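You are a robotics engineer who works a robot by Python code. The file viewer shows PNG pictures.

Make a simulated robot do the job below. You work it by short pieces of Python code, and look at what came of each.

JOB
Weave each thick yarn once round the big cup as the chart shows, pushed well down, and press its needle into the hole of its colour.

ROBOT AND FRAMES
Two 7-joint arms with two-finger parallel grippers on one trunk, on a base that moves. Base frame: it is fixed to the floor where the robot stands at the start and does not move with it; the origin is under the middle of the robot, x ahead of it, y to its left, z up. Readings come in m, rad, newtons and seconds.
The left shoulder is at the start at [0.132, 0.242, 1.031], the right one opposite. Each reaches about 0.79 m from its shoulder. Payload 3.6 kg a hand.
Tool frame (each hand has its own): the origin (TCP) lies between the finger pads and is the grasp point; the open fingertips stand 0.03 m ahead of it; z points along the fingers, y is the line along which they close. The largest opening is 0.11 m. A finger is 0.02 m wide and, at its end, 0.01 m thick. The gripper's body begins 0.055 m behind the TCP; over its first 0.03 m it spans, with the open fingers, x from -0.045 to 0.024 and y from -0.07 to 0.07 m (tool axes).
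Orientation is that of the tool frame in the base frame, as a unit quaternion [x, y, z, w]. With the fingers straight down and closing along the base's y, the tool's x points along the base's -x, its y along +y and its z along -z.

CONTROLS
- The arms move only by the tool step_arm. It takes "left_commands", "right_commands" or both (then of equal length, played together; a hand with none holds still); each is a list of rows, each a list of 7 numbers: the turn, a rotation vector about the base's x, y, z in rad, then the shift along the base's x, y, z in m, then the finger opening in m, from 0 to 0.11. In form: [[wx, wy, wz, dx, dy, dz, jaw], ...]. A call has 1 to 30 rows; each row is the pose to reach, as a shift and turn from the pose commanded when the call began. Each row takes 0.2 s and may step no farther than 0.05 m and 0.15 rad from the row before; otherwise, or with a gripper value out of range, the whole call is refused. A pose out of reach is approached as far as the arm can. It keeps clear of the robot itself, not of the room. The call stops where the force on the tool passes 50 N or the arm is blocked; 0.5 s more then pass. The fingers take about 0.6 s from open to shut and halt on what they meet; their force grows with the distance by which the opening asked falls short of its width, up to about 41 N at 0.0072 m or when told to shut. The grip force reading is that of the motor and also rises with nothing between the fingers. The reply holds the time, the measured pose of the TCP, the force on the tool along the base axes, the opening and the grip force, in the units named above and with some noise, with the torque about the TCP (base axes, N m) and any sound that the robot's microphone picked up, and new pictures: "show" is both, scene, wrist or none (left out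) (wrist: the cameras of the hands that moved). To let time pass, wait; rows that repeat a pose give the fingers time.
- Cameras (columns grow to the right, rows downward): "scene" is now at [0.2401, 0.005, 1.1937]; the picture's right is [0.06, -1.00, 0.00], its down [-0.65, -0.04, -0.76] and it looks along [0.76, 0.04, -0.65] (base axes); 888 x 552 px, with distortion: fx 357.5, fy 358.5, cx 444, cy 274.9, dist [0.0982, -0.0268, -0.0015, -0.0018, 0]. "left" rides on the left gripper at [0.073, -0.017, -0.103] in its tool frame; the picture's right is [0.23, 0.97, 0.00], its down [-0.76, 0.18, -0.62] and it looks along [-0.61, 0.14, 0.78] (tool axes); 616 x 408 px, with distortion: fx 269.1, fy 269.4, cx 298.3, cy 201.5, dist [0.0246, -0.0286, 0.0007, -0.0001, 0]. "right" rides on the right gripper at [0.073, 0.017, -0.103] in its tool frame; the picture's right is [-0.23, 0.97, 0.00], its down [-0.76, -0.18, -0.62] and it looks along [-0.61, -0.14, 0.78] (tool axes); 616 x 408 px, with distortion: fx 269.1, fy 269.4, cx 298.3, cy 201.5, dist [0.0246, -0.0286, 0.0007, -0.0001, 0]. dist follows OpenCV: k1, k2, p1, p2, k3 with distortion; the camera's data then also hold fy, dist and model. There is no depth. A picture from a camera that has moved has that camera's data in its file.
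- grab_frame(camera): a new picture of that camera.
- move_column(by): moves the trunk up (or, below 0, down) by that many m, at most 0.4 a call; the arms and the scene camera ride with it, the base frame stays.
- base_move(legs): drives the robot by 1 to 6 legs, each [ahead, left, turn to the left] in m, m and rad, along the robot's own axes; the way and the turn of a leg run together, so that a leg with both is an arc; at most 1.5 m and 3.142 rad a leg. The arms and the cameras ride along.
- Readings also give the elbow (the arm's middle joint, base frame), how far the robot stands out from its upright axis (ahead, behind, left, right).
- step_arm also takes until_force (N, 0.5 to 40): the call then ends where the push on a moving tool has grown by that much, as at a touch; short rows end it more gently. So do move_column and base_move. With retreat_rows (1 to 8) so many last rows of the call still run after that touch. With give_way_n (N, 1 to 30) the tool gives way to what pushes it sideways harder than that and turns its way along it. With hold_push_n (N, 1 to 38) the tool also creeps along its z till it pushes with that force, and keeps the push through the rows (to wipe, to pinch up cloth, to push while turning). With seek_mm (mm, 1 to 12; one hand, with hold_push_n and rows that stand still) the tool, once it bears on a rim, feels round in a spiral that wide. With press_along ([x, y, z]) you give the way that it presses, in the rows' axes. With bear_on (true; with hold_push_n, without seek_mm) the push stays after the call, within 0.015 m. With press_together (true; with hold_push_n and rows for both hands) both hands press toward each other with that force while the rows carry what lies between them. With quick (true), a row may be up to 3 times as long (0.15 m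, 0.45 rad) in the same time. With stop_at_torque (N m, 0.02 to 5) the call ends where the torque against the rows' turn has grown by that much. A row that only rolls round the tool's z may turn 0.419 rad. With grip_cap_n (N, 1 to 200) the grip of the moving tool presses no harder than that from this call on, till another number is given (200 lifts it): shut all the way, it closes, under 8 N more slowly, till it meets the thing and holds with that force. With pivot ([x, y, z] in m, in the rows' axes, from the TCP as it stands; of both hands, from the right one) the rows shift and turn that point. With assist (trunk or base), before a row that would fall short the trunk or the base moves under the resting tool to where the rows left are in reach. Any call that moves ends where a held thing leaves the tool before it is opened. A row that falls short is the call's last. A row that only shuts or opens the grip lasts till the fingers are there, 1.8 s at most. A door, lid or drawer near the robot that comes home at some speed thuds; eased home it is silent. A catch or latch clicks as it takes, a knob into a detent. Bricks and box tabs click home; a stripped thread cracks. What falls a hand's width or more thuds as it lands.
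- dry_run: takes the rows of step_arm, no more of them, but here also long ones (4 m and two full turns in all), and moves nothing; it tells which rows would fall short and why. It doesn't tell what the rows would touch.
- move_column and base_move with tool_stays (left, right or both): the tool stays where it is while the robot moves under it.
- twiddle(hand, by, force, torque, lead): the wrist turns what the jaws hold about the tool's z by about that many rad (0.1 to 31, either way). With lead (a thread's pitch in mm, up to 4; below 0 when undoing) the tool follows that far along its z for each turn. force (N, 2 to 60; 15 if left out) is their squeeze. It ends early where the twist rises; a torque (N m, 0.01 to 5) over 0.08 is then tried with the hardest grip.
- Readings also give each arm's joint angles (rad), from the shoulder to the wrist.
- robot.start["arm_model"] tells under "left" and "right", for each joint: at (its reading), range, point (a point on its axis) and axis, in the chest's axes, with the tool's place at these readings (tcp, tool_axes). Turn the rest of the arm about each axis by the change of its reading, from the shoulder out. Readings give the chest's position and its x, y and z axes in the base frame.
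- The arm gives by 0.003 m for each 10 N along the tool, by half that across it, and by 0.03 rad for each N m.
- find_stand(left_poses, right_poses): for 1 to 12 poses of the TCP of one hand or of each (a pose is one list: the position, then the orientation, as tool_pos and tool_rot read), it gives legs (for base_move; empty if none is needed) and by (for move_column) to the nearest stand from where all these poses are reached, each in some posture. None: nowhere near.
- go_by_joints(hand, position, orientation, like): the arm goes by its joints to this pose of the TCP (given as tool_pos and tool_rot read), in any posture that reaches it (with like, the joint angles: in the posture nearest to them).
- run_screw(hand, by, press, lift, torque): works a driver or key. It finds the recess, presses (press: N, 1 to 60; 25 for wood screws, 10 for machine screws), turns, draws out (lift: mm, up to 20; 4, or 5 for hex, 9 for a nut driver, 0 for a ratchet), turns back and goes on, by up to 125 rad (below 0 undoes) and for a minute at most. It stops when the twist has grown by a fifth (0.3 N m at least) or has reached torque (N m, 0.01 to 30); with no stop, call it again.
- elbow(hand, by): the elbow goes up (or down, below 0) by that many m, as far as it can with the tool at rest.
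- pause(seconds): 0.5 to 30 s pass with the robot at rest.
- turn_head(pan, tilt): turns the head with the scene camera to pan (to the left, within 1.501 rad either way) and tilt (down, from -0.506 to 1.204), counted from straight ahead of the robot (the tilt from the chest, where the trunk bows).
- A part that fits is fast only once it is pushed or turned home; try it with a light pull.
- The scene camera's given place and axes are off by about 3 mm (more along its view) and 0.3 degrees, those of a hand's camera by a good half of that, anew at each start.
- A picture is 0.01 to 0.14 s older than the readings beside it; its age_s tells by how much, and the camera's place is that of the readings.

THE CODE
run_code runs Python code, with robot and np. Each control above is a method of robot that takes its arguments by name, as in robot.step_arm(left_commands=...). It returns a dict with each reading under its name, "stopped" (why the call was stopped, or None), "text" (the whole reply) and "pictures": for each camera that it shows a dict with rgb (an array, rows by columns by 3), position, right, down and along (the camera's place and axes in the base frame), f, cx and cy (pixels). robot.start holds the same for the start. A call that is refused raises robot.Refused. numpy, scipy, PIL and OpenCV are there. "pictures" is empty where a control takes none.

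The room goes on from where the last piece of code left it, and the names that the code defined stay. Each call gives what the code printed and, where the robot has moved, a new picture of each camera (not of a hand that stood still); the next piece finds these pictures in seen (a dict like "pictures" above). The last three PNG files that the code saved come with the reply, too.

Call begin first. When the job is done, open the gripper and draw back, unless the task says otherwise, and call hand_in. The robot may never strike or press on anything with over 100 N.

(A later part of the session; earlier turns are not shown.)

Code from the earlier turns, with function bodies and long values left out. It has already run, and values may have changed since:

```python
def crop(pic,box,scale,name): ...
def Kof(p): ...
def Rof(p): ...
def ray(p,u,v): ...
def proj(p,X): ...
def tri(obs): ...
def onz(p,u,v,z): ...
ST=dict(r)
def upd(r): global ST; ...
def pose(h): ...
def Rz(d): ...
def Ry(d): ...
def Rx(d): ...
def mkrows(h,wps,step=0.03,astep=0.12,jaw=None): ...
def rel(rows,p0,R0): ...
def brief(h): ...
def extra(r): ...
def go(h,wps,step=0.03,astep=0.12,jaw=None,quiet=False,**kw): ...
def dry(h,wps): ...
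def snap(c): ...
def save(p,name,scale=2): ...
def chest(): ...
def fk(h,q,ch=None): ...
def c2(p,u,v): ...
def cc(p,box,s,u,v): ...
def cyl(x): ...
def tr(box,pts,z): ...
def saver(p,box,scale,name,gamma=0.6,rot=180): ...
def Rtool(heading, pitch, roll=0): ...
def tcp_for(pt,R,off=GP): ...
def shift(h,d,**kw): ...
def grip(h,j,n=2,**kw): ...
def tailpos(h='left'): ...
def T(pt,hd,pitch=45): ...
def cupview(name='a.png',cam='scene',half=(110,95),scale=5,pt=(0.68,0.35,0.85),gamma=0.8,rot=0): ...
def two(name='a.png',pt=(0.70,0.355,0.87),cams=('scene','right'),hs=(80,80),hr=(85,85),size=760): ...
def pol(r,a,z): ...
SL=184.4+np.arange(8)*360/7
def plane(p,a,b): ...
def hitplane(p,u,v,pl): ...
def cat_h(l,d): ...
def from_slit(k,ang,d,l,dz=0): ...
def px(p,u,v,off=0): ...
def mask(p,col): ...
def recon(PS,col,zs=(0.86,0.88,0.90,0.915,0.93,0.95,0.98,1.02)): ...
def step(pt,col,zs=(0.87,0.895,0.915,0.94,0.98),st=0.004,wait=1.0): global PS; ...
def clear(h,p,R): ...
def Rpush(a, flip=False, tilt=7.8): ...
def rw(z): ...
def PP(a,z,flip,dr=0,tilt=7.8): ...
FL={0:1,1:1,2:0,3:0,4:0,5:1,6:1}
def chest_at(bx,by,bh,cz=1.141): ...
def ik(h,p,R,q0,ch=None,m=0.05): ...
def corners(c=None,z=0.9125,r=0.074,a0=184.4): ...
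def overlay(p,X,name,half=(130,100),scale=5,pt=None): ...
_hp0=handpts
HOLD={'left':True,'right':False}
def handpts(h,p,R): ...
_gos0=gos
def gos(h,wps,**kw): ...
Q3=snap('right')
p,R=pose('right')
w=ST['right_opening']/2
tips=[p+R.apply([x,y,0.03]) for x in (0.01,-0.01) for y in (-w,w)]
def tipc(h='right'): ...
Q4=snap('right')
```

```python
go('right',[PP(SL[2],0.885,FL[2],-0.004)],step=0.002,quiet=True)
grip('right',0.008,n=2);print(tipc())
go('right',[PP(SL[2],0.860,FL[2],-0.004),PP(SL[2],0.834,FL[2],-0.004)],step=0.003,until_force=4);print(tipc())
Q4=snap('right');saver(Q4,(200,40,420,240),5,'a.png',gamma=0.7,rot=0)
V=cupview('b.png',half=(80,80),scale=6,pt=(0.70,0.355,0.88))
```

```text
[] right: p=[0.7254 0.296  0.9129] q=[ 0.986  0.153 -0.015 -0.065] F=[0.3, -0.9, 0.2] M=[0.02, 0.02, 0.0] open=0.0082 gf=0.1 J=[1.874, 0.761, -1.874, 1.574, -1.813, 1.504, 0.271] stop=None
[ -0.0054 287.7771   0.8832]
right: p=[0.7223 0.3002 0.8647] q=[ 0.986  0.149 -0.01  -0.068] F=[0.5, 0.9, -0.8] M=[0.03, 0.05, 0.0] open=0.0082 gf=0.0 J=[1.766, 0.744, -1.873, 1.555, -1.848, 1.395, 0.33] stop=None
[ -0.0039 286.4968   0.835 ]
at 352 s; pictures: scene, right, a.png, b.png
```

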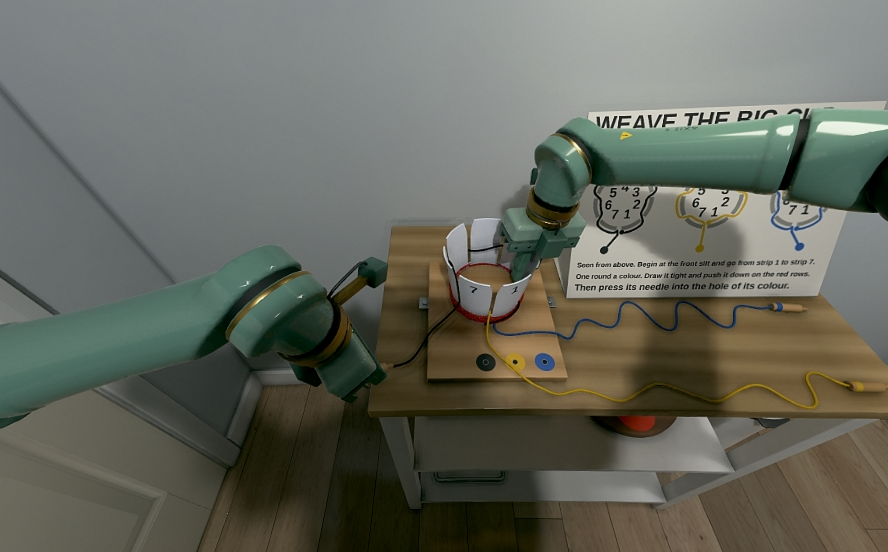

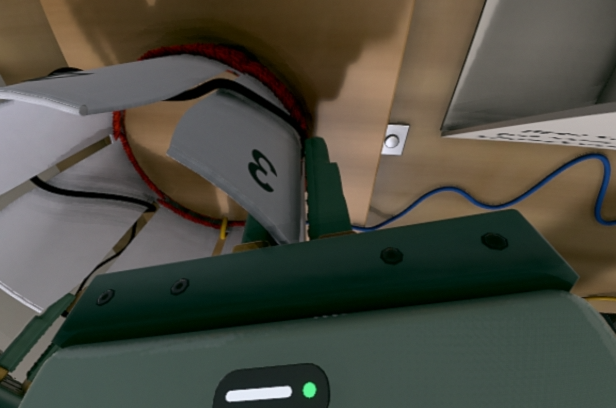

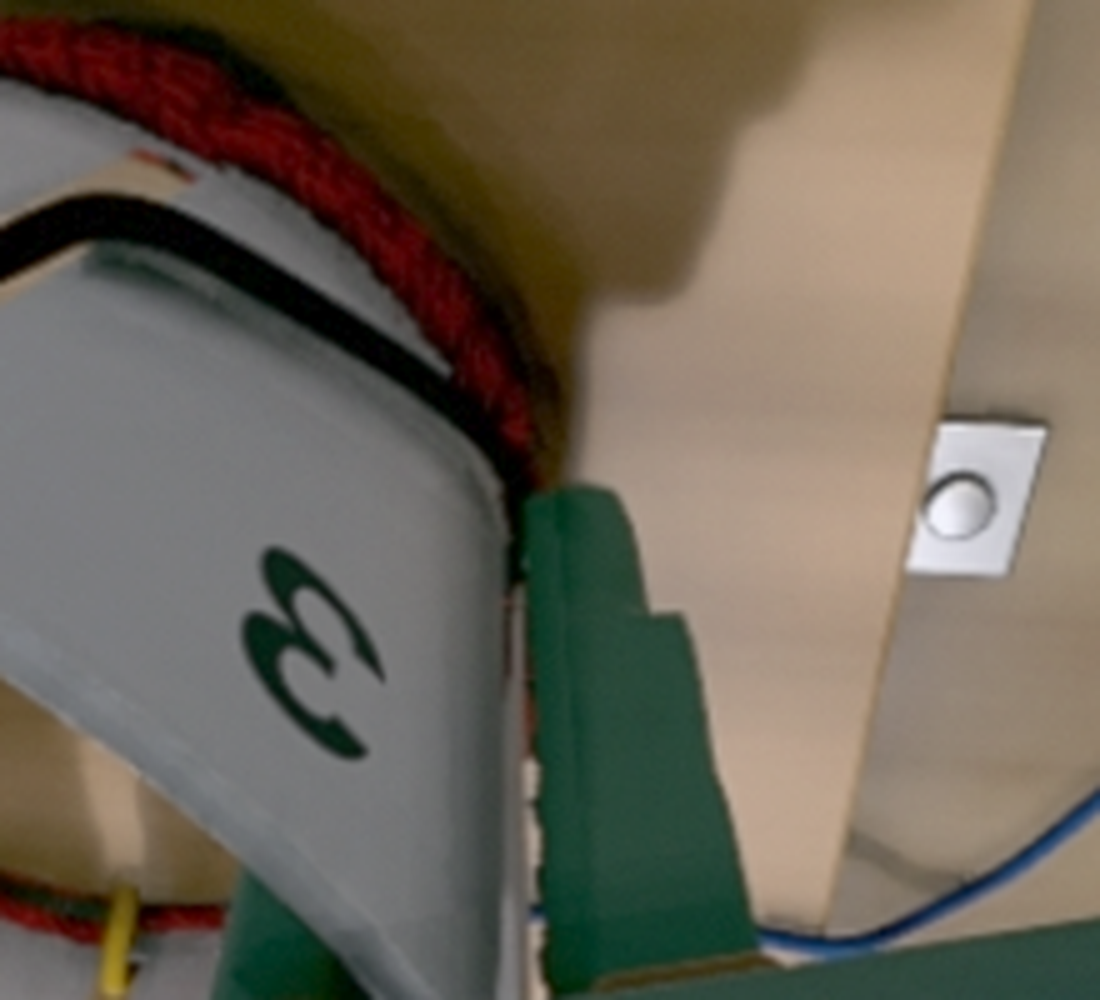

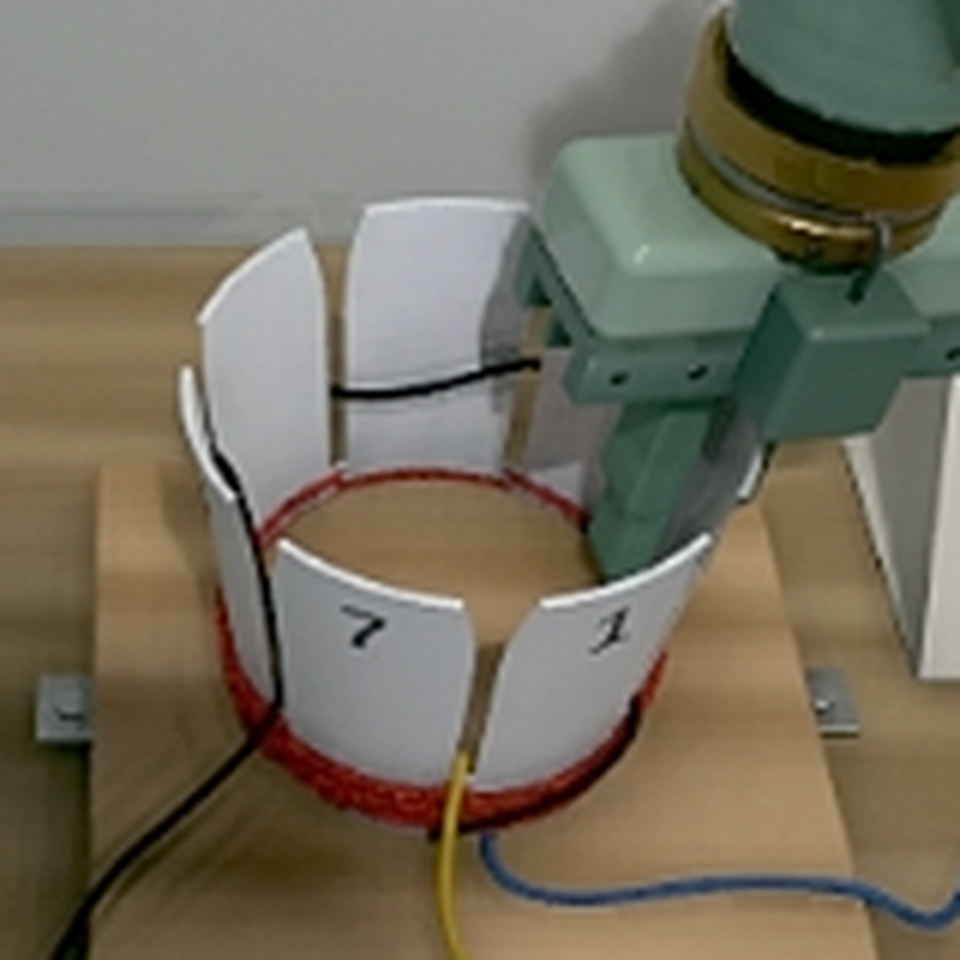

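```python
go('right',[PP(SL[2],0.830,FL[2],-0.004)],step=0.001,until_force=2.5);print(tipc())
DR={2:-0.004}
def up(a,f,dr):
    go('right',[PP(a,0.88,f,dr),PP(a,0.93,f,dr)],step=0.008,quiet=True,jaw=0.012)
def probe(a,f,z=0.895,dr0=-0.002):
    c=[]
    for d in (-0.013,0.013):
        for tries in range(2):
            go('right',[PP(a,z,f,dr0+d)],step=0.001,until_force=2.2,quiet=True)
            if ST['stopped']: break
        c.append(tipc()[0]);go('right',[PP(a,z,f,dr0)],step=0.003,quiet=True)
    print('probe',np.round(c,4));return np.mean(c),c[1]-c[0]
def push(k,zb=0.832,a=None,f=None,force=4,gap=0.008):
    a=SL[k] if a is None else a;f=FL[k] if f is None else f
    dr=DR.get(k,-0.002)
    gos('right',[PP(a,0.93,f,dr)],step=0.015,ignore=('cup',),jaw=0.018,quiet=True)
    gos('right',[PP(a,0.895,f,dr)],step=0.005,until_force=3,ignore=('cup',),quiet=True)
    if ST['stopped']: print('touched on entering',tipc());return
    if k not in DR:
        dr,span=probe(a,f);print('dr',dr,'span',span)
        if not 0.012<span<0.019: print('odd span');return
        DR[k]=dr
    go('right',[PP(a,0.895,f,dr)],step=0.003,quiet=True,jaw=gap)
    go('right',[PP(a,zb,f,dr)],step=0.003,until_force=force,quiet=True);print(k,'down to',tipc(),ST['right_ft_force'],ST['stopped'] is not None)
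    up(a,f,dr)
up(SL[2],FL[2],-0.004)
push(3)
Q4=snap('right');save(Q4,'a.png')
V=cupview('b.png',half=(80,80),scale=6,pt=(0.70,0.355,0.88))
```

```text
["stopped in row 5 (right hand): the force on the tool changed by as much as was asked; the commanded pose now lies on the row's line, as far along as the tool got"]
right: p=[0.7228 0.3009 0.8633] q=[ 0.987  0.148 -0.009 -0.069] F=[0.7, -0.1, 3.4] M=[-0.04, -0.05, 0.0] open=0.0082 gf=0.6 J=[1.765, 0.742, -1.873, 1.55, -1.848, 1.393, 0.328] stop=stopped in row 5 (right hand): the force on the tool changed by as much as was asked; the commanded pose now lies on the row's line, as far along as the tool got
[ -0.0043 287.2264   0.8336]
probe [-0.011   0.0038]
dr -0.003562920836012659 span 0.014784335003407006
3 down to [ -0.0035 339.0218   0.8337] [1.3, 0.2, 2.6] True
at 377 s; pictures: scene, right, a.png, b.png
```

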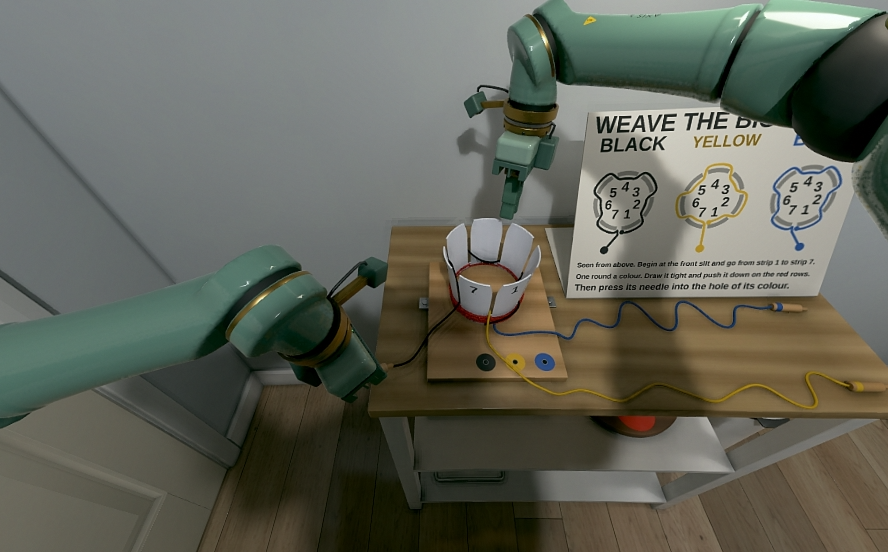

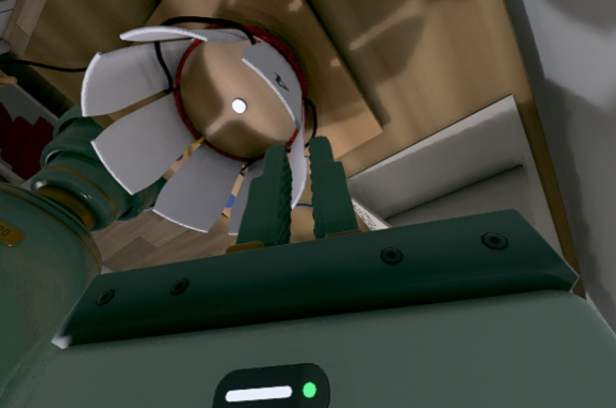

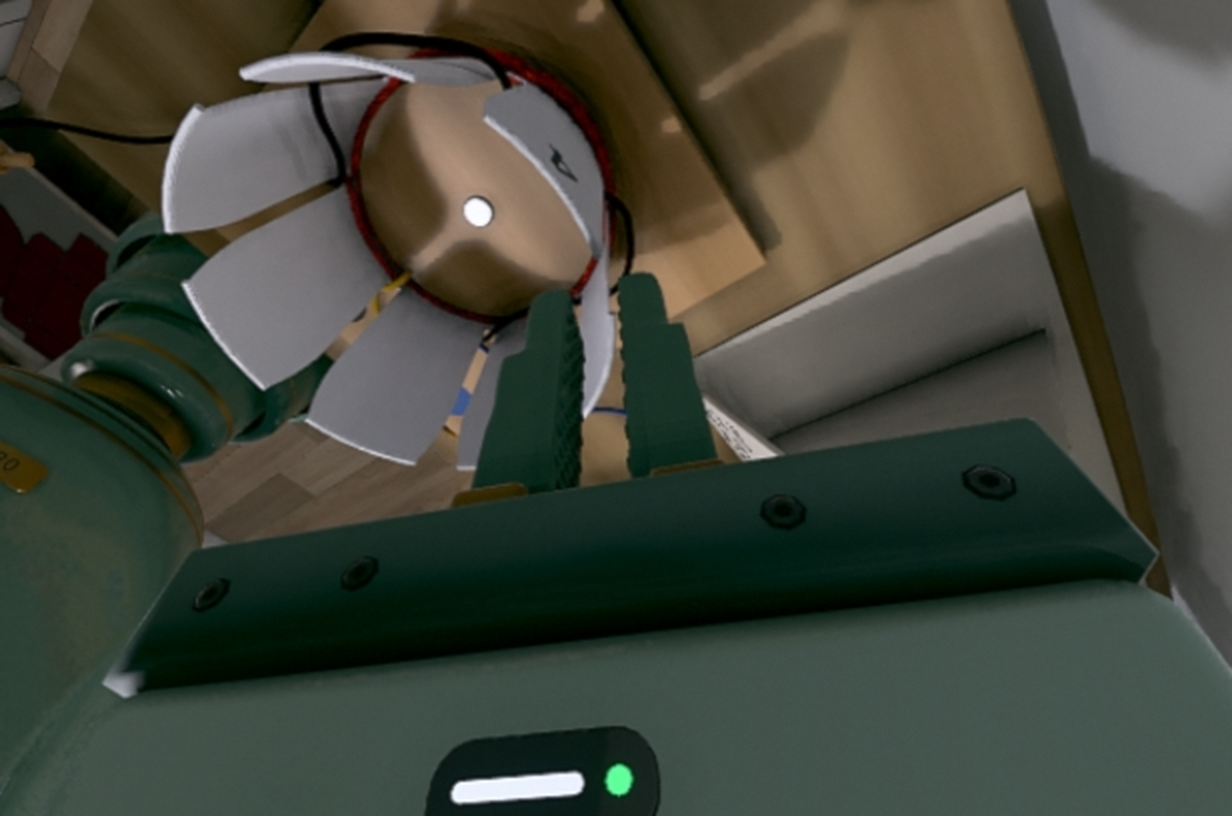

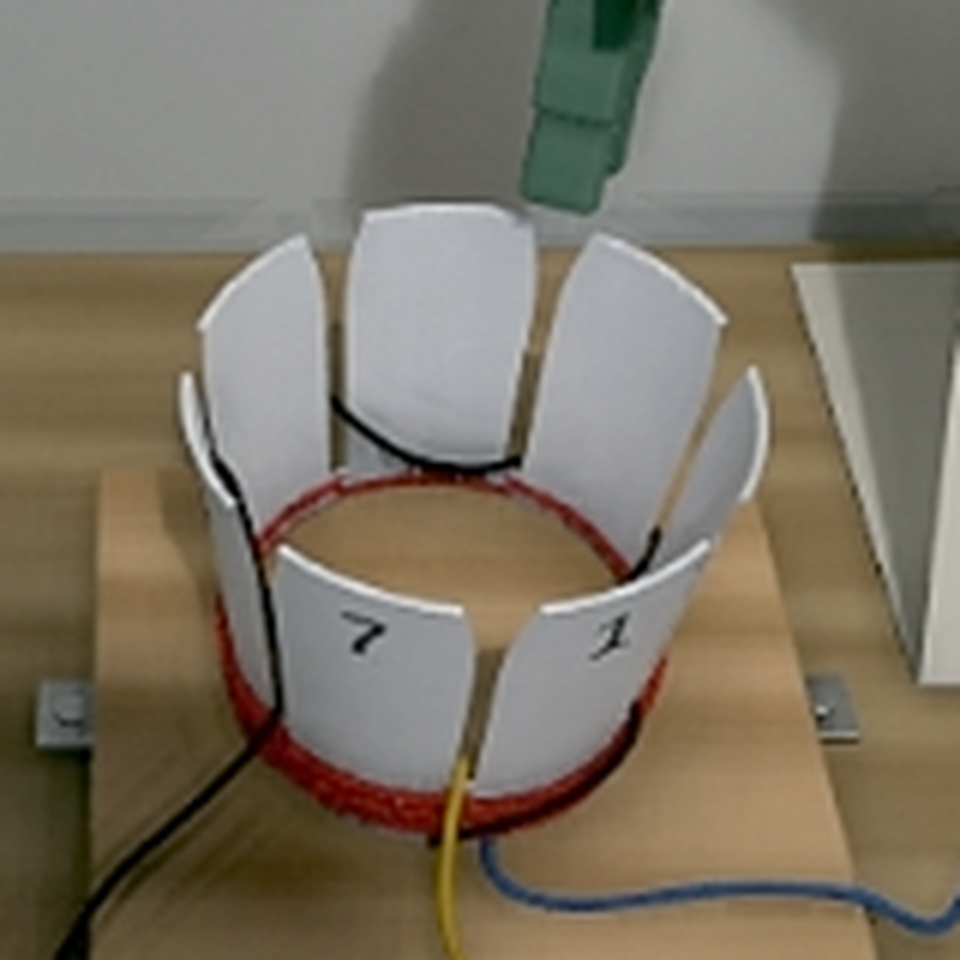

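```python
push(4)
def hand_gap(pr,pl):
    return min(np.linalg.norm(a-b)-ra-rb for a,ra in handpts('right',*pr) for b,rb in handpts('left',*pl))
for pl in [pose('left'),T((0.47,0.55,0.85),-50,65),T((0.47,0.55,0.85),-80,60)]:
    print([round(min(hand_gap(PP(SL[k],z,FL[k]),pl) for z in (0.83,0.88,0.93)),3) for k in range(7)])
print(dry('left',[T((0.47,0.55,0.85),-50,65)]))
V=cupview('b.png',half=(80,80),scale=6,pt=(0.70,0.355,0.88))
```

```text
probe [-0.0106  0.0049]
dr -0.002830802960432581 span 0.015493850109234139
4 down to [-0.0039 31.2507  0.833 ] [0.1, 0.6, 3.8] False
[np.float64(0.044), np.float64(0.107), np.float64(0.167), np.float64(0.175), np.float64(0.139), np.float64(0.056), np.float64(0.024)]
[np.float64(0.105), np.float64(0.155), np.float64(0.223), np.float64(0.237), np.float64(0.198), np.float64(0.119), np.float64(0.076)]
[np.float64(0.114), np.float64(0.161), np.float64(0.231), np.float64(0.246), np.float64(0.199), np.float64(0.13), np.float64(0.082)]
every row is in reach
at 396 s; pictures: scene, right, b.png
```

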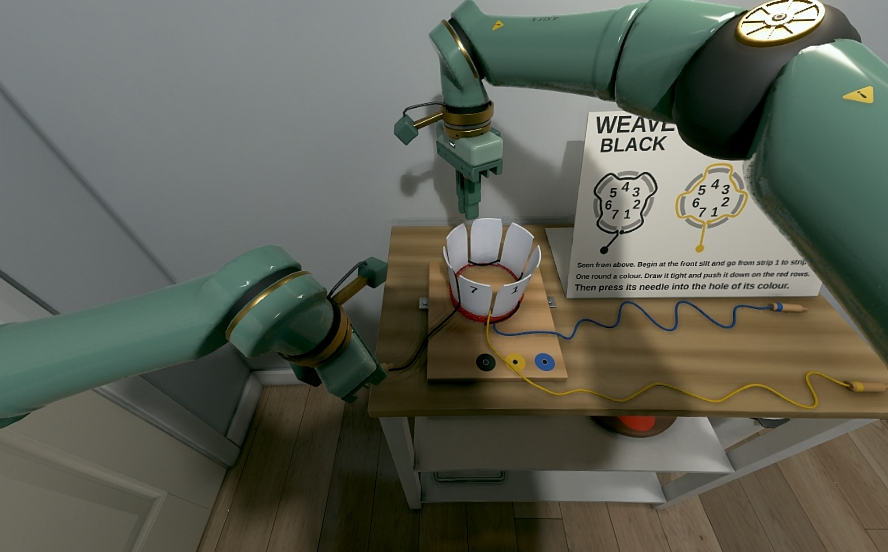

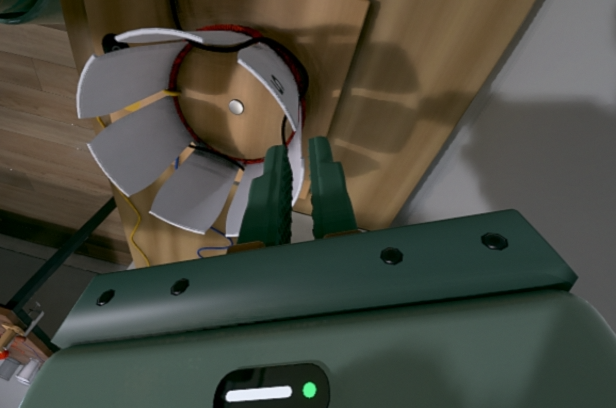

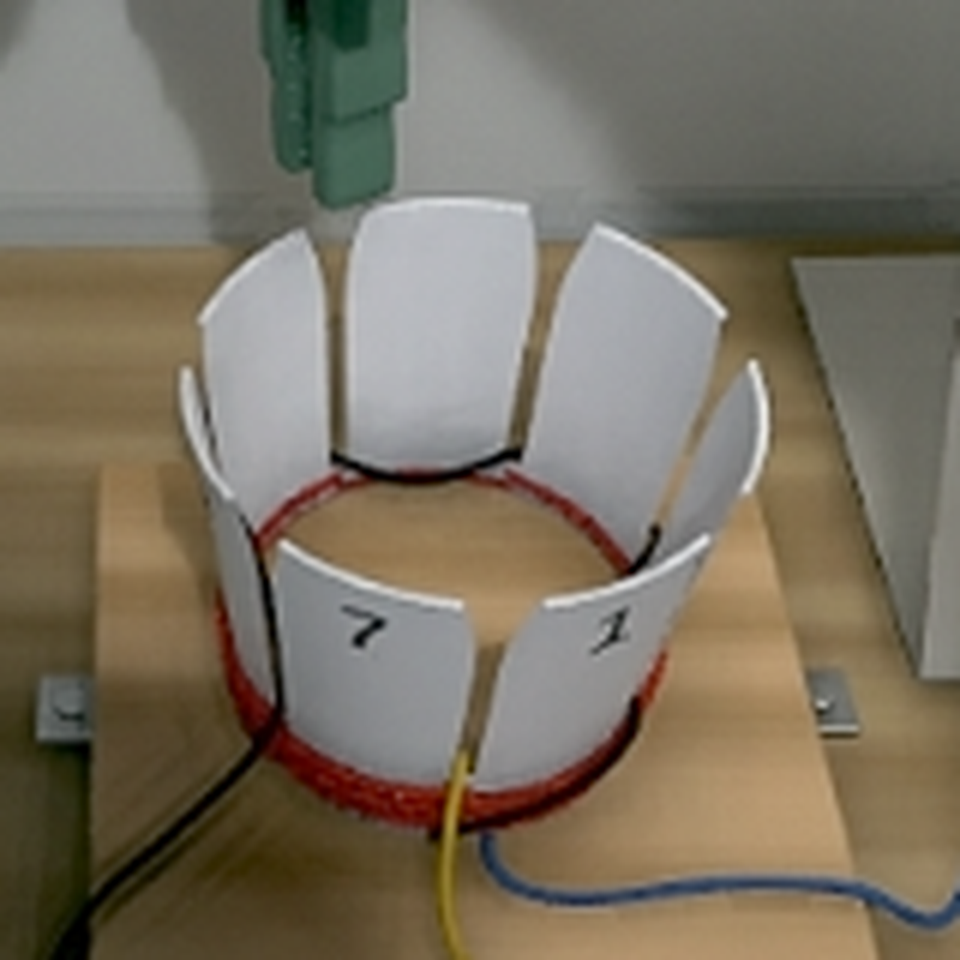

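```python
gos('left',[T((0.48,0.545,0.85),-50,65)],step=0.008)
gos('right',[((0.73,0.41,0.985),Rtool(55,90))],step=0.015,ignore=('cup',))
push(5)
push(6)
V=cupview('b.png',half=(80,80),scale=6,pt=(0.70,0.355,0.88))
```

```text
left: p=[0.4875 0.5356 0.8707] q=[ 0.885 -0.413  0.196  0.092] F=[0.3, 1.0, 0.2] M=[0.03, 0.05, 0.01] open=0.0126 gf=40.9 J=[1.185, 0.691, -1.36, 2.314, -2.653, 1.59, -0.054] stop=None
right: p=[0.7289 0.4093 0.9846] q=[ 0.887  0.462  0.    -0.002] F=[0.5, -0.5, -1.1] M=[0.01, 0.01, 0.04] open=0.0116 gf=0.1 J=[2.007, 0.375, -1.876, 1.328, -1.812, 1.712, -0.332] stop=None
probe [-0.0104  0.0045]
dr -0.0029776697424246275 span 0.014925201010854573
5 down to [-0.0021 80.1302  0.8331] [-0.8, -0.6, 2.6] True
probe [-0.0103  0.0035]
dr -0.0034010641107020227 span 0.013750853058082262
6 down to [ -0.0042 135.3816   0.8332] [-0.2, 0.5, 2.1] False
at 439 s; pictures: scene, right, left, b.png
```

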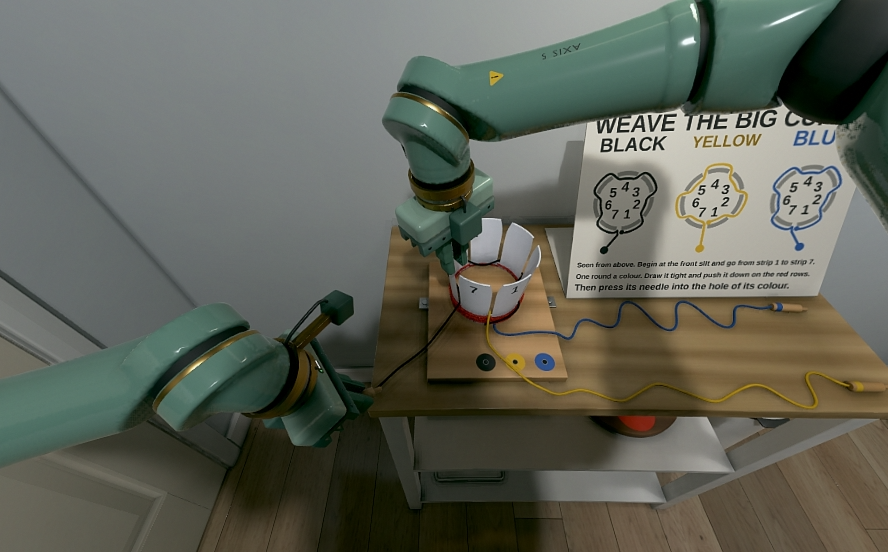

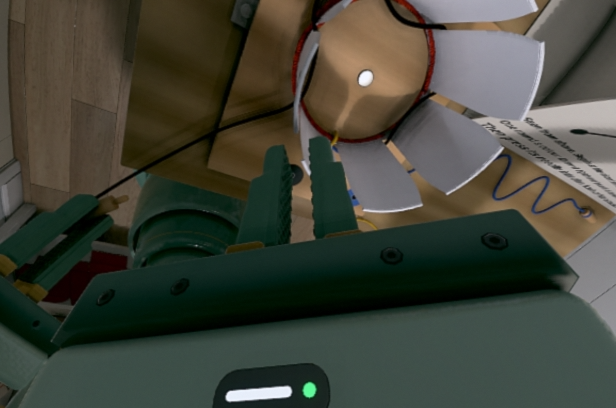

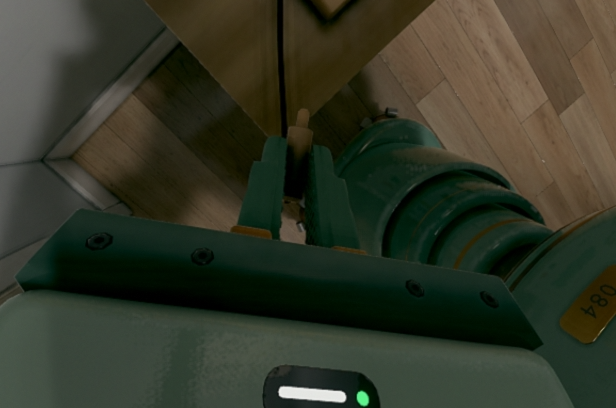

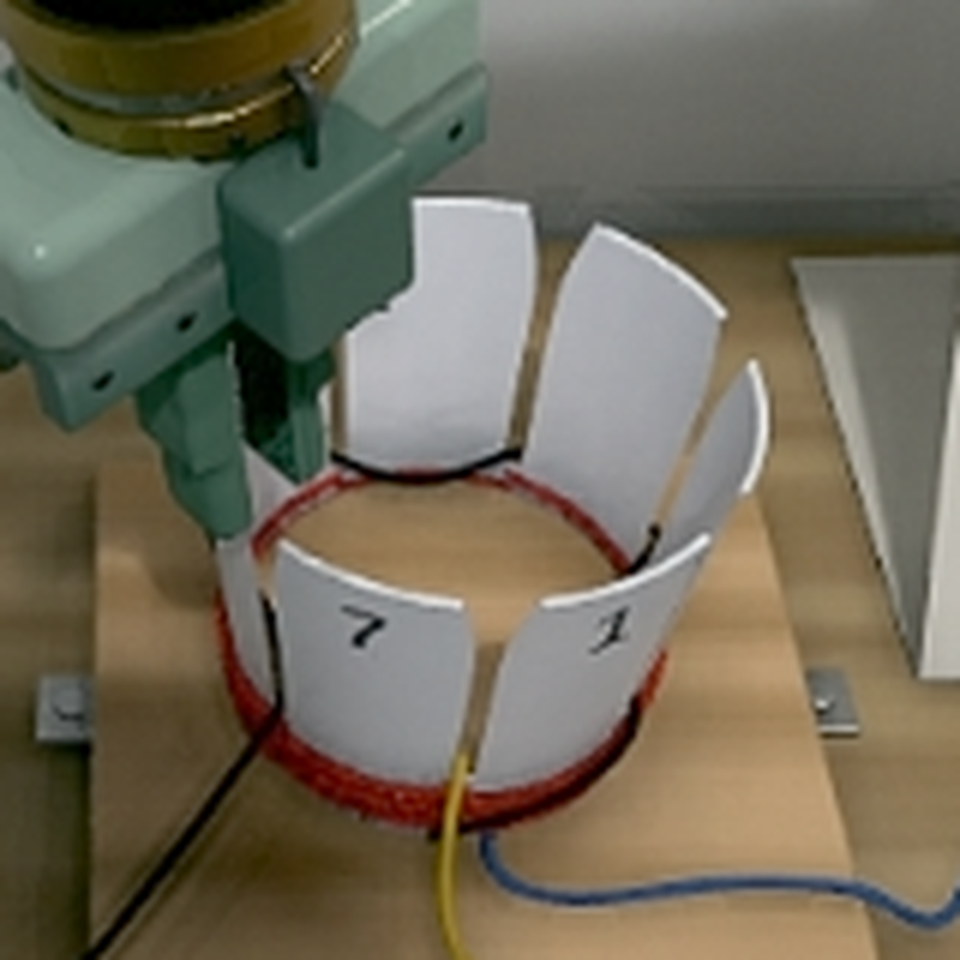

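```python
FL[1]=0
for k in (0,1): DR[k]=-0.0035
gos('right',[((0.68,0.35,0.99),Rtool(0,90))],step=0.015,ignore=('cup',))
push(1)
VIEW=((0.70,0.345,1.01),Rtool(40,80))
gos('right',[((0.67,0.31,1.0),Rtool(-10,85)),VIEW],step=0.015,jaw=0.11,ignore=('cup',))
Q=cupview('a.png','right',half=(115,105),scale=5,pt=(0.704,0.361,0.86),gamma=0.7)
print(dry('left',[T((0.47,0.50,0.825),-50,65),T((0.40,0.53,0.825),-50,65)]))
print(dry('left',[T((0.45,0.60,0.825),-50,65)]))
```

```text
right: p=[0.6783 0.3487 0.9901] q=[1.    0.001 0.001 0.001] F=[-1.0, -0.7, -0.2] M=[0.01, -0.02, 0.01] open=0.0124 gf=0.1 J=[2.033, 0.632, -1.824, 1.723, -1.906, 1.751, 0.764] stop=None
1 down to [ -0.0018 234.2823   0.8342] [-0.9, 0.2, 0.4] False
right: p=[0.7008 0.345  1.0095] q=[ 0.934  0.345  0.083 -0.029] F=[0.2, 0.1, 0.8] M=[0.04, 0.0, 0.01] open=0.1099 gf=0.1 J=[2.093, 0.705, -1.836, 1.773, -1.906, 1.59, 0.117] stop=None
left hand would fall short: row 2 (row 2: joint 4, 5 at its end (1 is at the shoulder); short by 0.006 m and 0.0 rad; the last pose is in reach with the trunk moved by 0.05 m; with assist the robot looks for a place from which the rows are in reach)
every row is in reach
at 456 s; pictures: scene, right, a.png
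```

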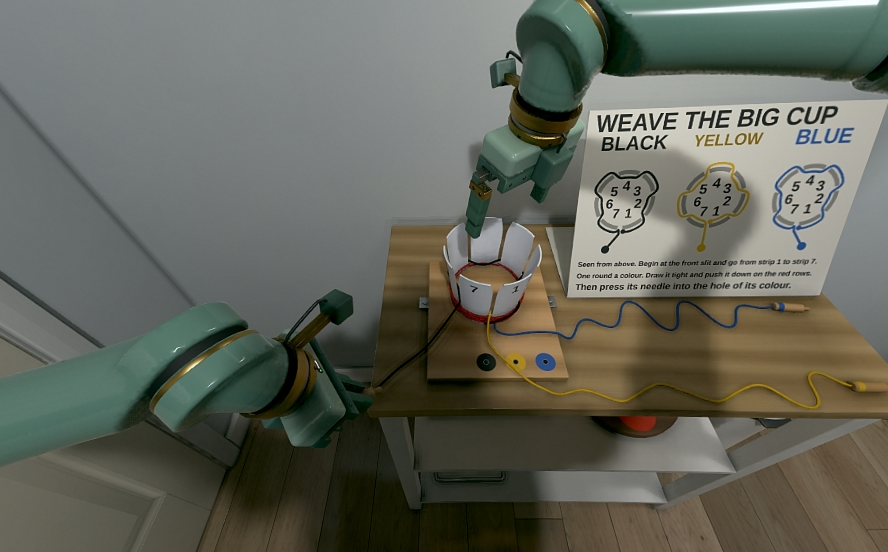

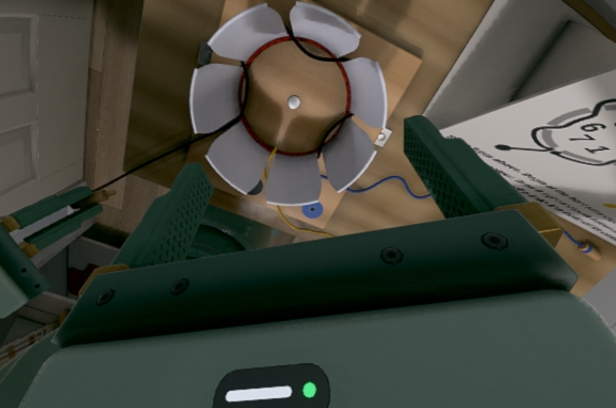

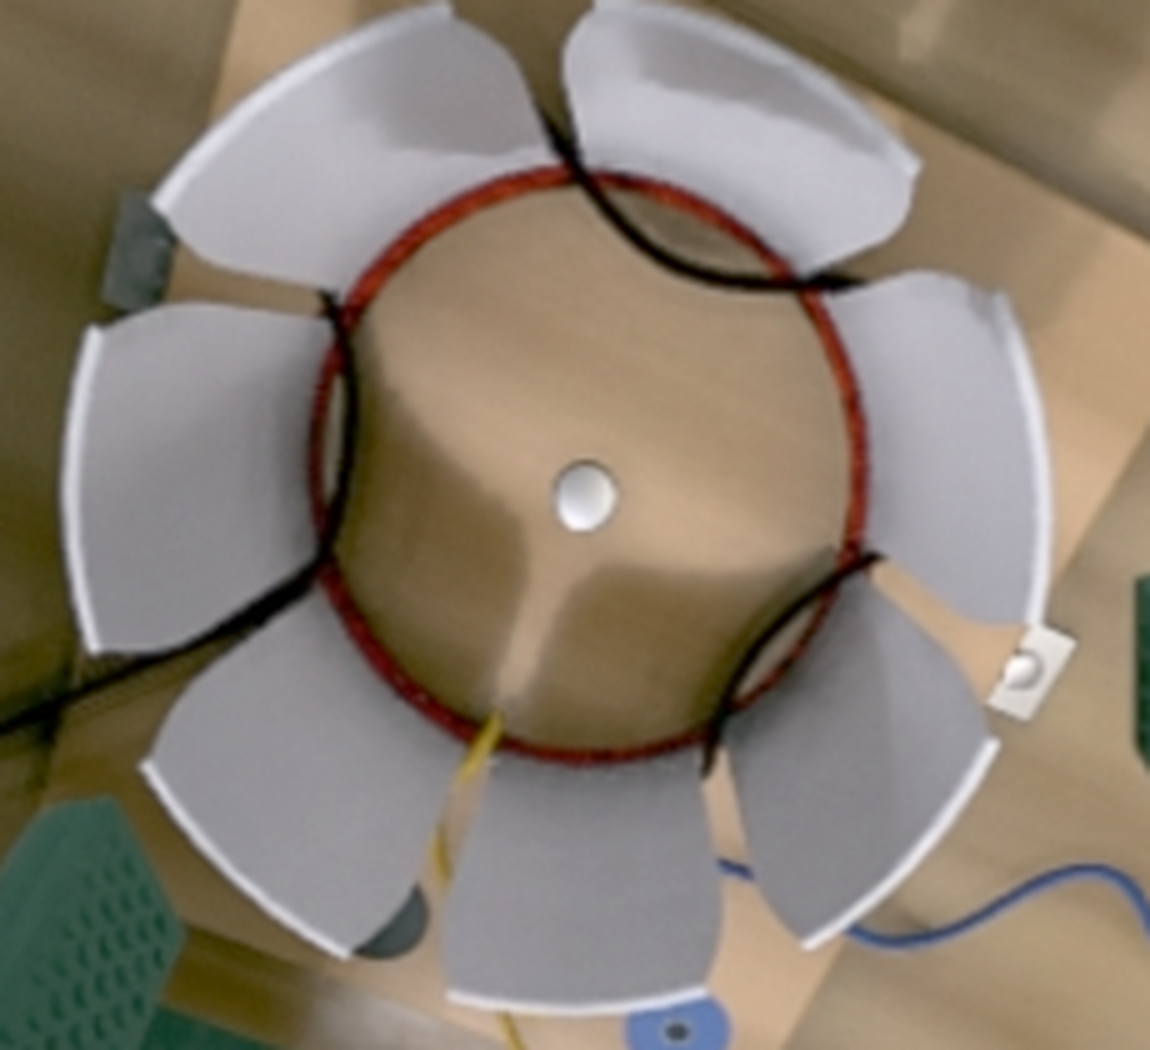

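```python
HD,PT=-50,75
gos('left',[T((0.47,0.53,0.828),HD,PT)],step=0.005)
gos('left',[T((0.40,0.57,0.826),HD,PT)],step=0.003,until_force=3)
upd(robot.pause(seconds=1));print(tailpos(),ST['left_ft_force'])
Q=cupview('a.png','right',half=(115,105),scale=5,pt=(0.704,0.361,0.86),gamma=0.7)
V=cupview('b.png',half=(80,80),scale=6,pt=(0.69,0.355,0.86))
```

```text
left: p=[0.4783 0.5204 0.8447] q=[ 0.898 -0.421  0.118  0.057] F=[-0.4, -0.6, -0.5] M=[-0.03, 0.0, 0.01] open=0.0126 gf=40.9 J=[1.257, 0.553, -1.473, 2.232, -2.681, 1.758, -0.042] stop=None
["stopped in row 20 (left hand): the force on the tool changed by as much as was asked; the commanded pose now lies on the row's line, as far along as the tool got"]
left: p=[0.4346 0.5454 0.8458] q=[ 0.9   -0.416  0.12   0.053] F=[2.3, -1.8, 0.2] M=[-0.06, -0.04, -0.02] open=0.0126 gf=40.9 J=[1.227, 0.681, -1.506, 2.41, -2.747, 1.772, 0.016] stop=stopped in row 20 (left hand): the force on the tool changed by as much as was asked; the commanded pose now lies on the row's line, as far along as the tool got
[0.4262 0.5572 0.8277] [2.0, -1.3, 0.0]
at 464 s; pictures: scene, left, a.png, b.png
```

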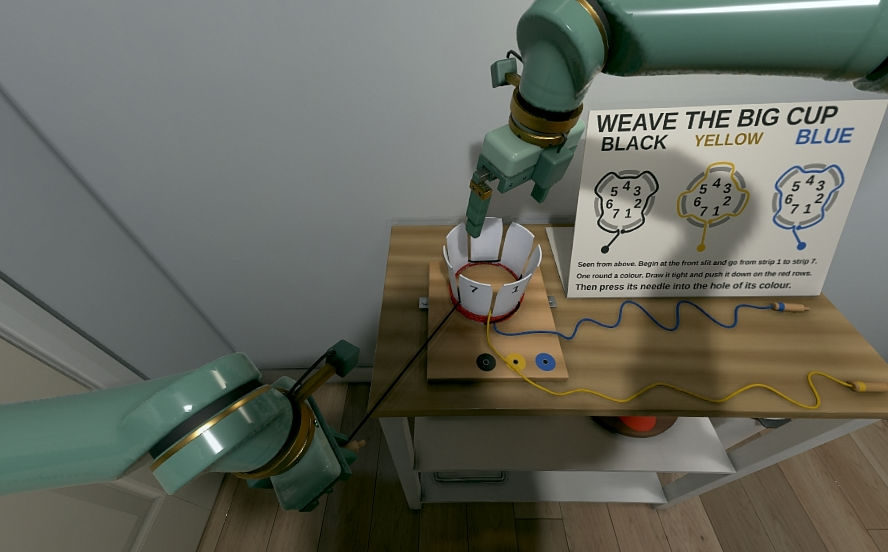

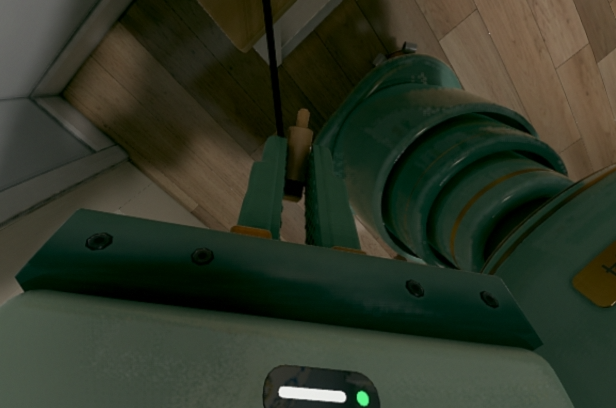

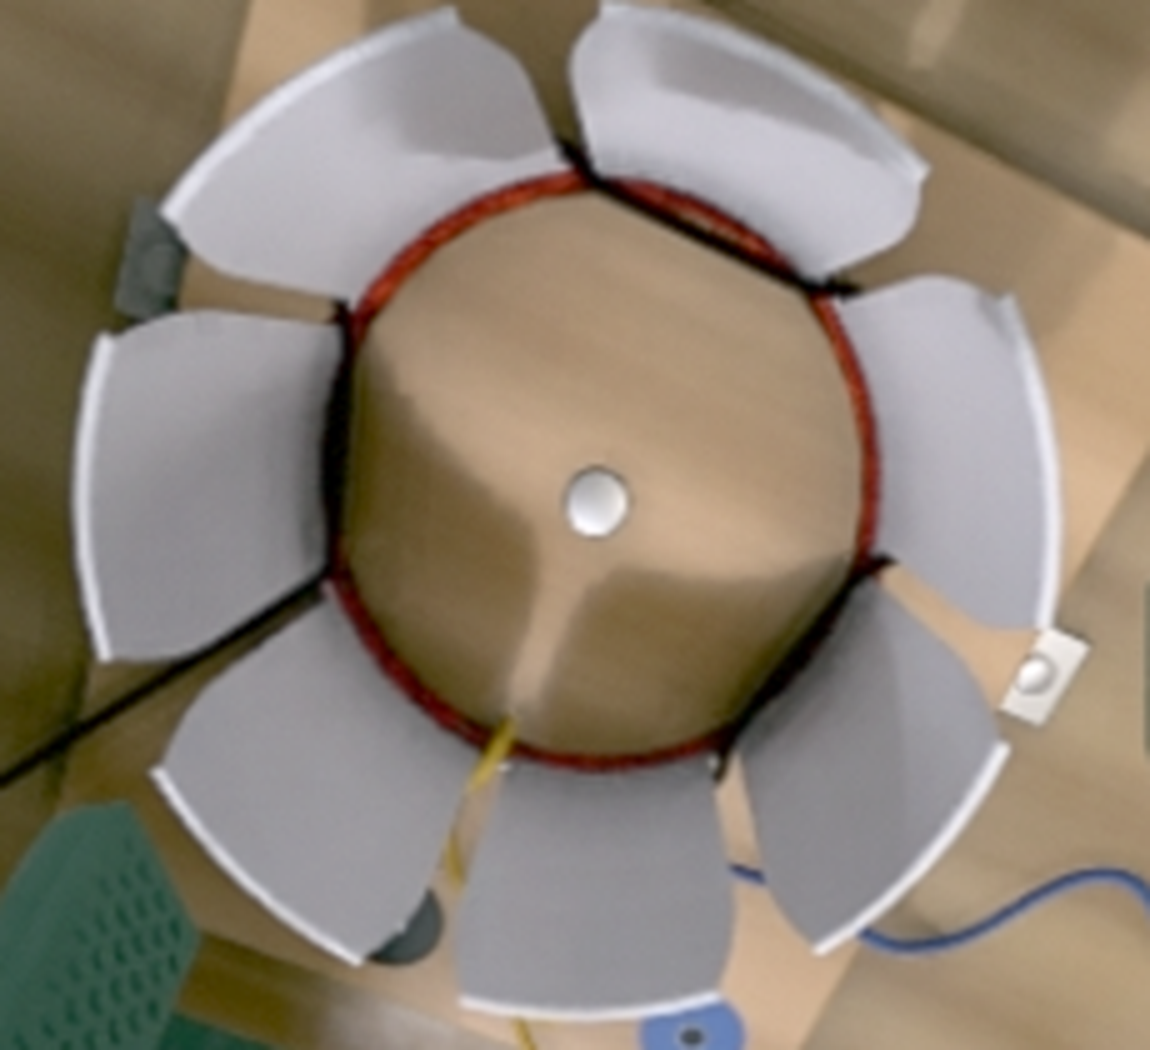

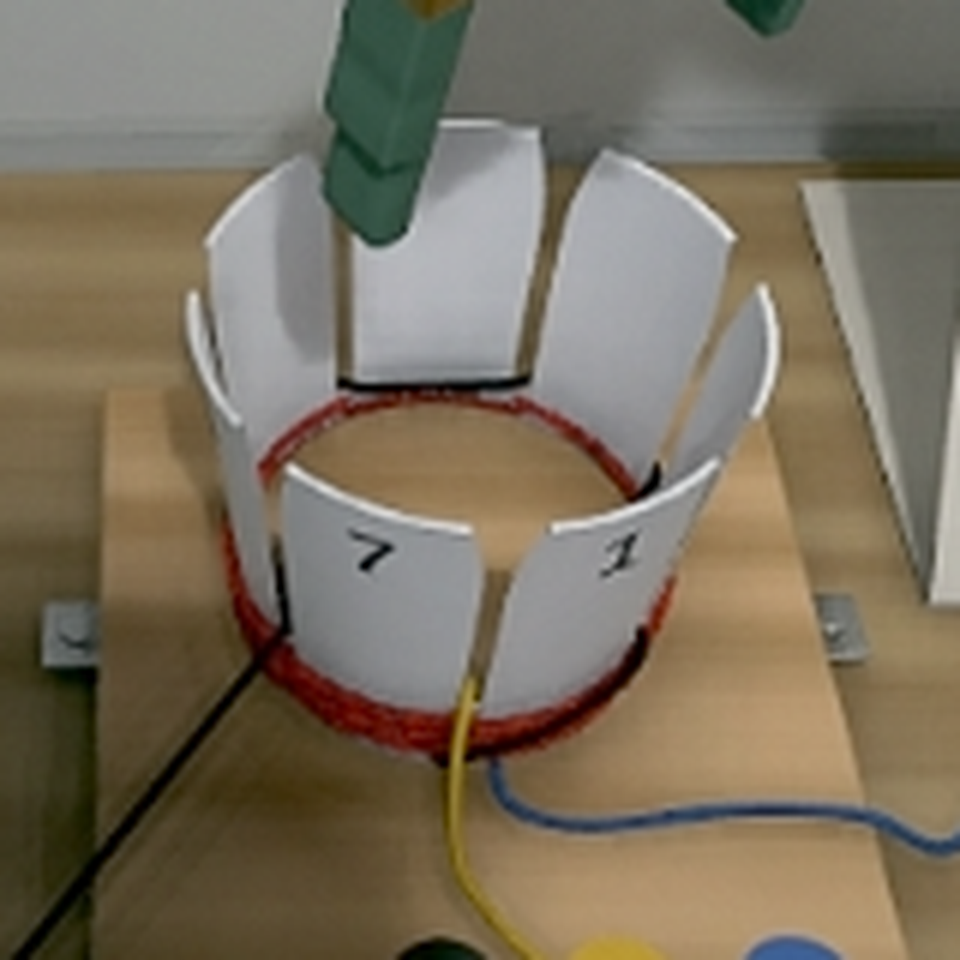

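```python
gos('left',[T((0.50,0.51,0.845),-50,72)],step=0.005)
gos('right',[((0.66,0.28,1.07),Rtool(55,65)),((0.60,0.18,1.10),Rtool(70,45))],step=0.02)
r=upd(robot.base_move(legs=[[-0.039,-0.145,0.0],[0,0,-0.255],[0,-0.12,0]],tool_stays='left'));print(extra(r),ST['robot x, y, heading'],brief('left'))
r=upd(robot.turn_head(pan=0.4,tilt=0.9))
```

```text
left: p=[0.5061 0.5011 0.8628] q=[ 0.894 -0.42   0.141  0.066] F=[-0.3, -0.4, -0.1] M=[-0.02, -0.03, 0.02] open=0.0126 gf=41.1 J=[1.288, 0.485, -1.435, 2.159, -2.649, 1.735, -0.052] stop=None
right: p=[0.5991 0.1803 1.1008] q=[ 0.755  0.529  0.316 -0.222] F=[0.0, 0.1, 1.2] M=[0.02, 0.01, 0.02] open=0.1099 gf=0.0 J=[2.185, 1.688, -1.606, 2.257, -1.463, 1.365, -0.761] stop=None
[] [0.1313, 0.1191, 0.002] left: p=[0.5071 0.5012 0.8638] q=[ 0.894 -0.419  0.141  0.069] F=[0.7, 0.3, -0.5] M=[-0.03, -0.01, 0.01] open=0.0126 gf=41.3 J=[1.021, 1.656, -1.222, 2.196, -1.934, 1.084, -0.641] stop=None
at 481 s; pictures: scene, right, left
```

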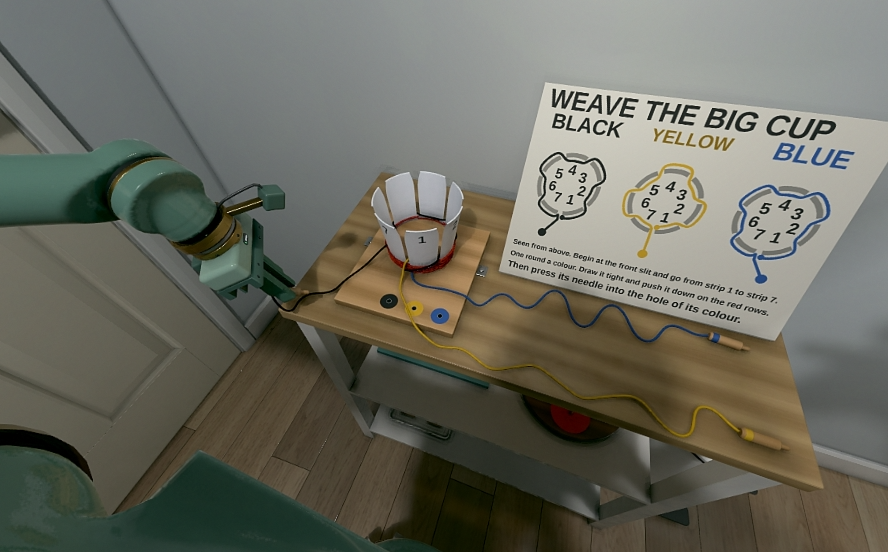

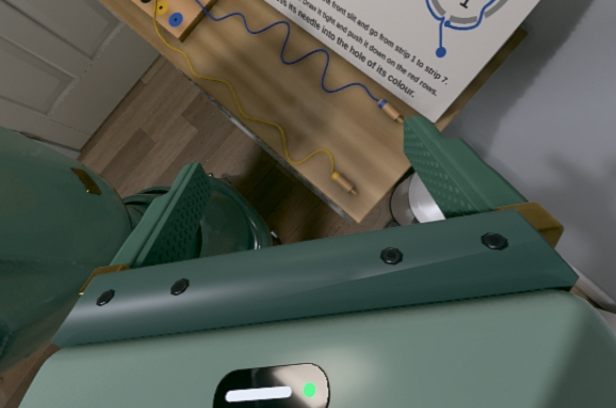

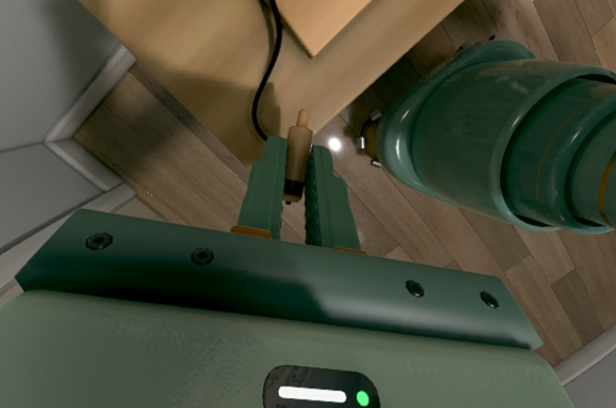

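```python
gos('right',[((0.56,-0.16,1.08),Rtool(70,40))],step=0.02,quiet=True)
w=[T((0.49,0.45,0.87),-90,85),T((0.47,0.37,0.87),-120,105),T((0.47,0.29,0.865),-145,120),T((0.51,0.21,0.865),-150,135)]
gos('left',w,step=0.008,astep=0.05)
V=cupview('b.png',half=(100,90),scale=5,pt=(0.63,0.34,0.83))
```

```text
NOT MOVED: left hand would fall short: row 4, 5, 6, 7 (row 4: joint 4 at its end (1 is at the shoulder); short by 0.022 m and 0.157 rad; the last pose is in reach with the trunk moved by 0.05 m; with assist the robot looks for a place from which the rows are in reach)
Traceback (most recent call last):
  File "code80", line 4, in <module>
    gos('left',w,step=0.008,astep=0.05)
    ~~~^^^^^^^^^^^^^^^^^^^^^^^^^^^^^^^^
  File "code70", line 11, in gos
    if r is None: raise RuntimeError('move refused by own check')
                  ^^^^^^^^^^^^^^^^^^^^^^^^^^^^^^^^^^^^^^^^^^^^^^^
RuntimeError: move refused by own check
at 482 s; pictures: scene, right
```

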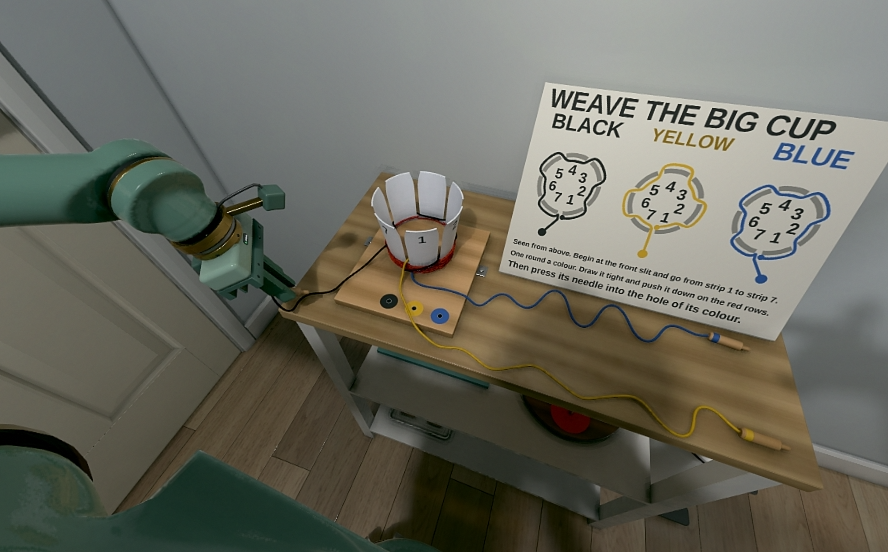

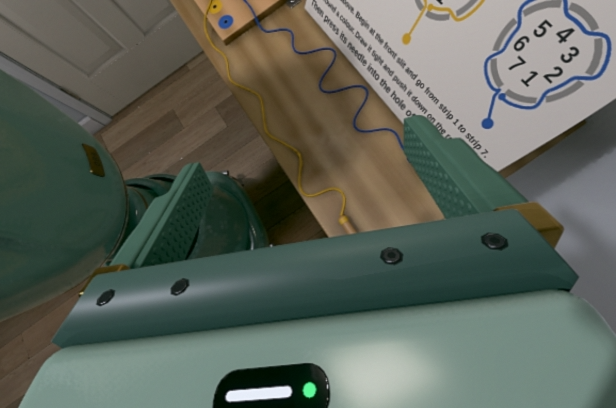

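```python
r=upd(robot.base_move(legs=[[-0.10,0.03,0.0]],tool_stays='left'));print(extra(r),ST['robot x, y, heading'])
w=[T((0.49,0.45,0.87),-90,85),T((0.48,0.37,0.87),-120,105),T((0.48,0.29,0.865),-145,120),T((0.52,0.21,0.865),-150,135)]
print(dry('left',w))
gos('left',w,step=0.008,astep=0.05)
V=cupview('b.png',half=(100,90),scale=5,pt=(0.63,0.34,0.83))
```

```text
[] [0.0371, 0.1427, 0.003]
every row is in reach
left: p=[0.5025 0.201  0.8613] q=[-0.239  0.892  0.098  0.37 ] F=[0.3, 0.4, -0.4] M=[0.02, 0.03, 0.0] open=0.0126 gf=41.1 J=[1.946, -0.035, -2.22, 1.93, -2.695, 1.881, -1.126] stop=None
at 497 s; pictures: scene, right, left, b.png
```

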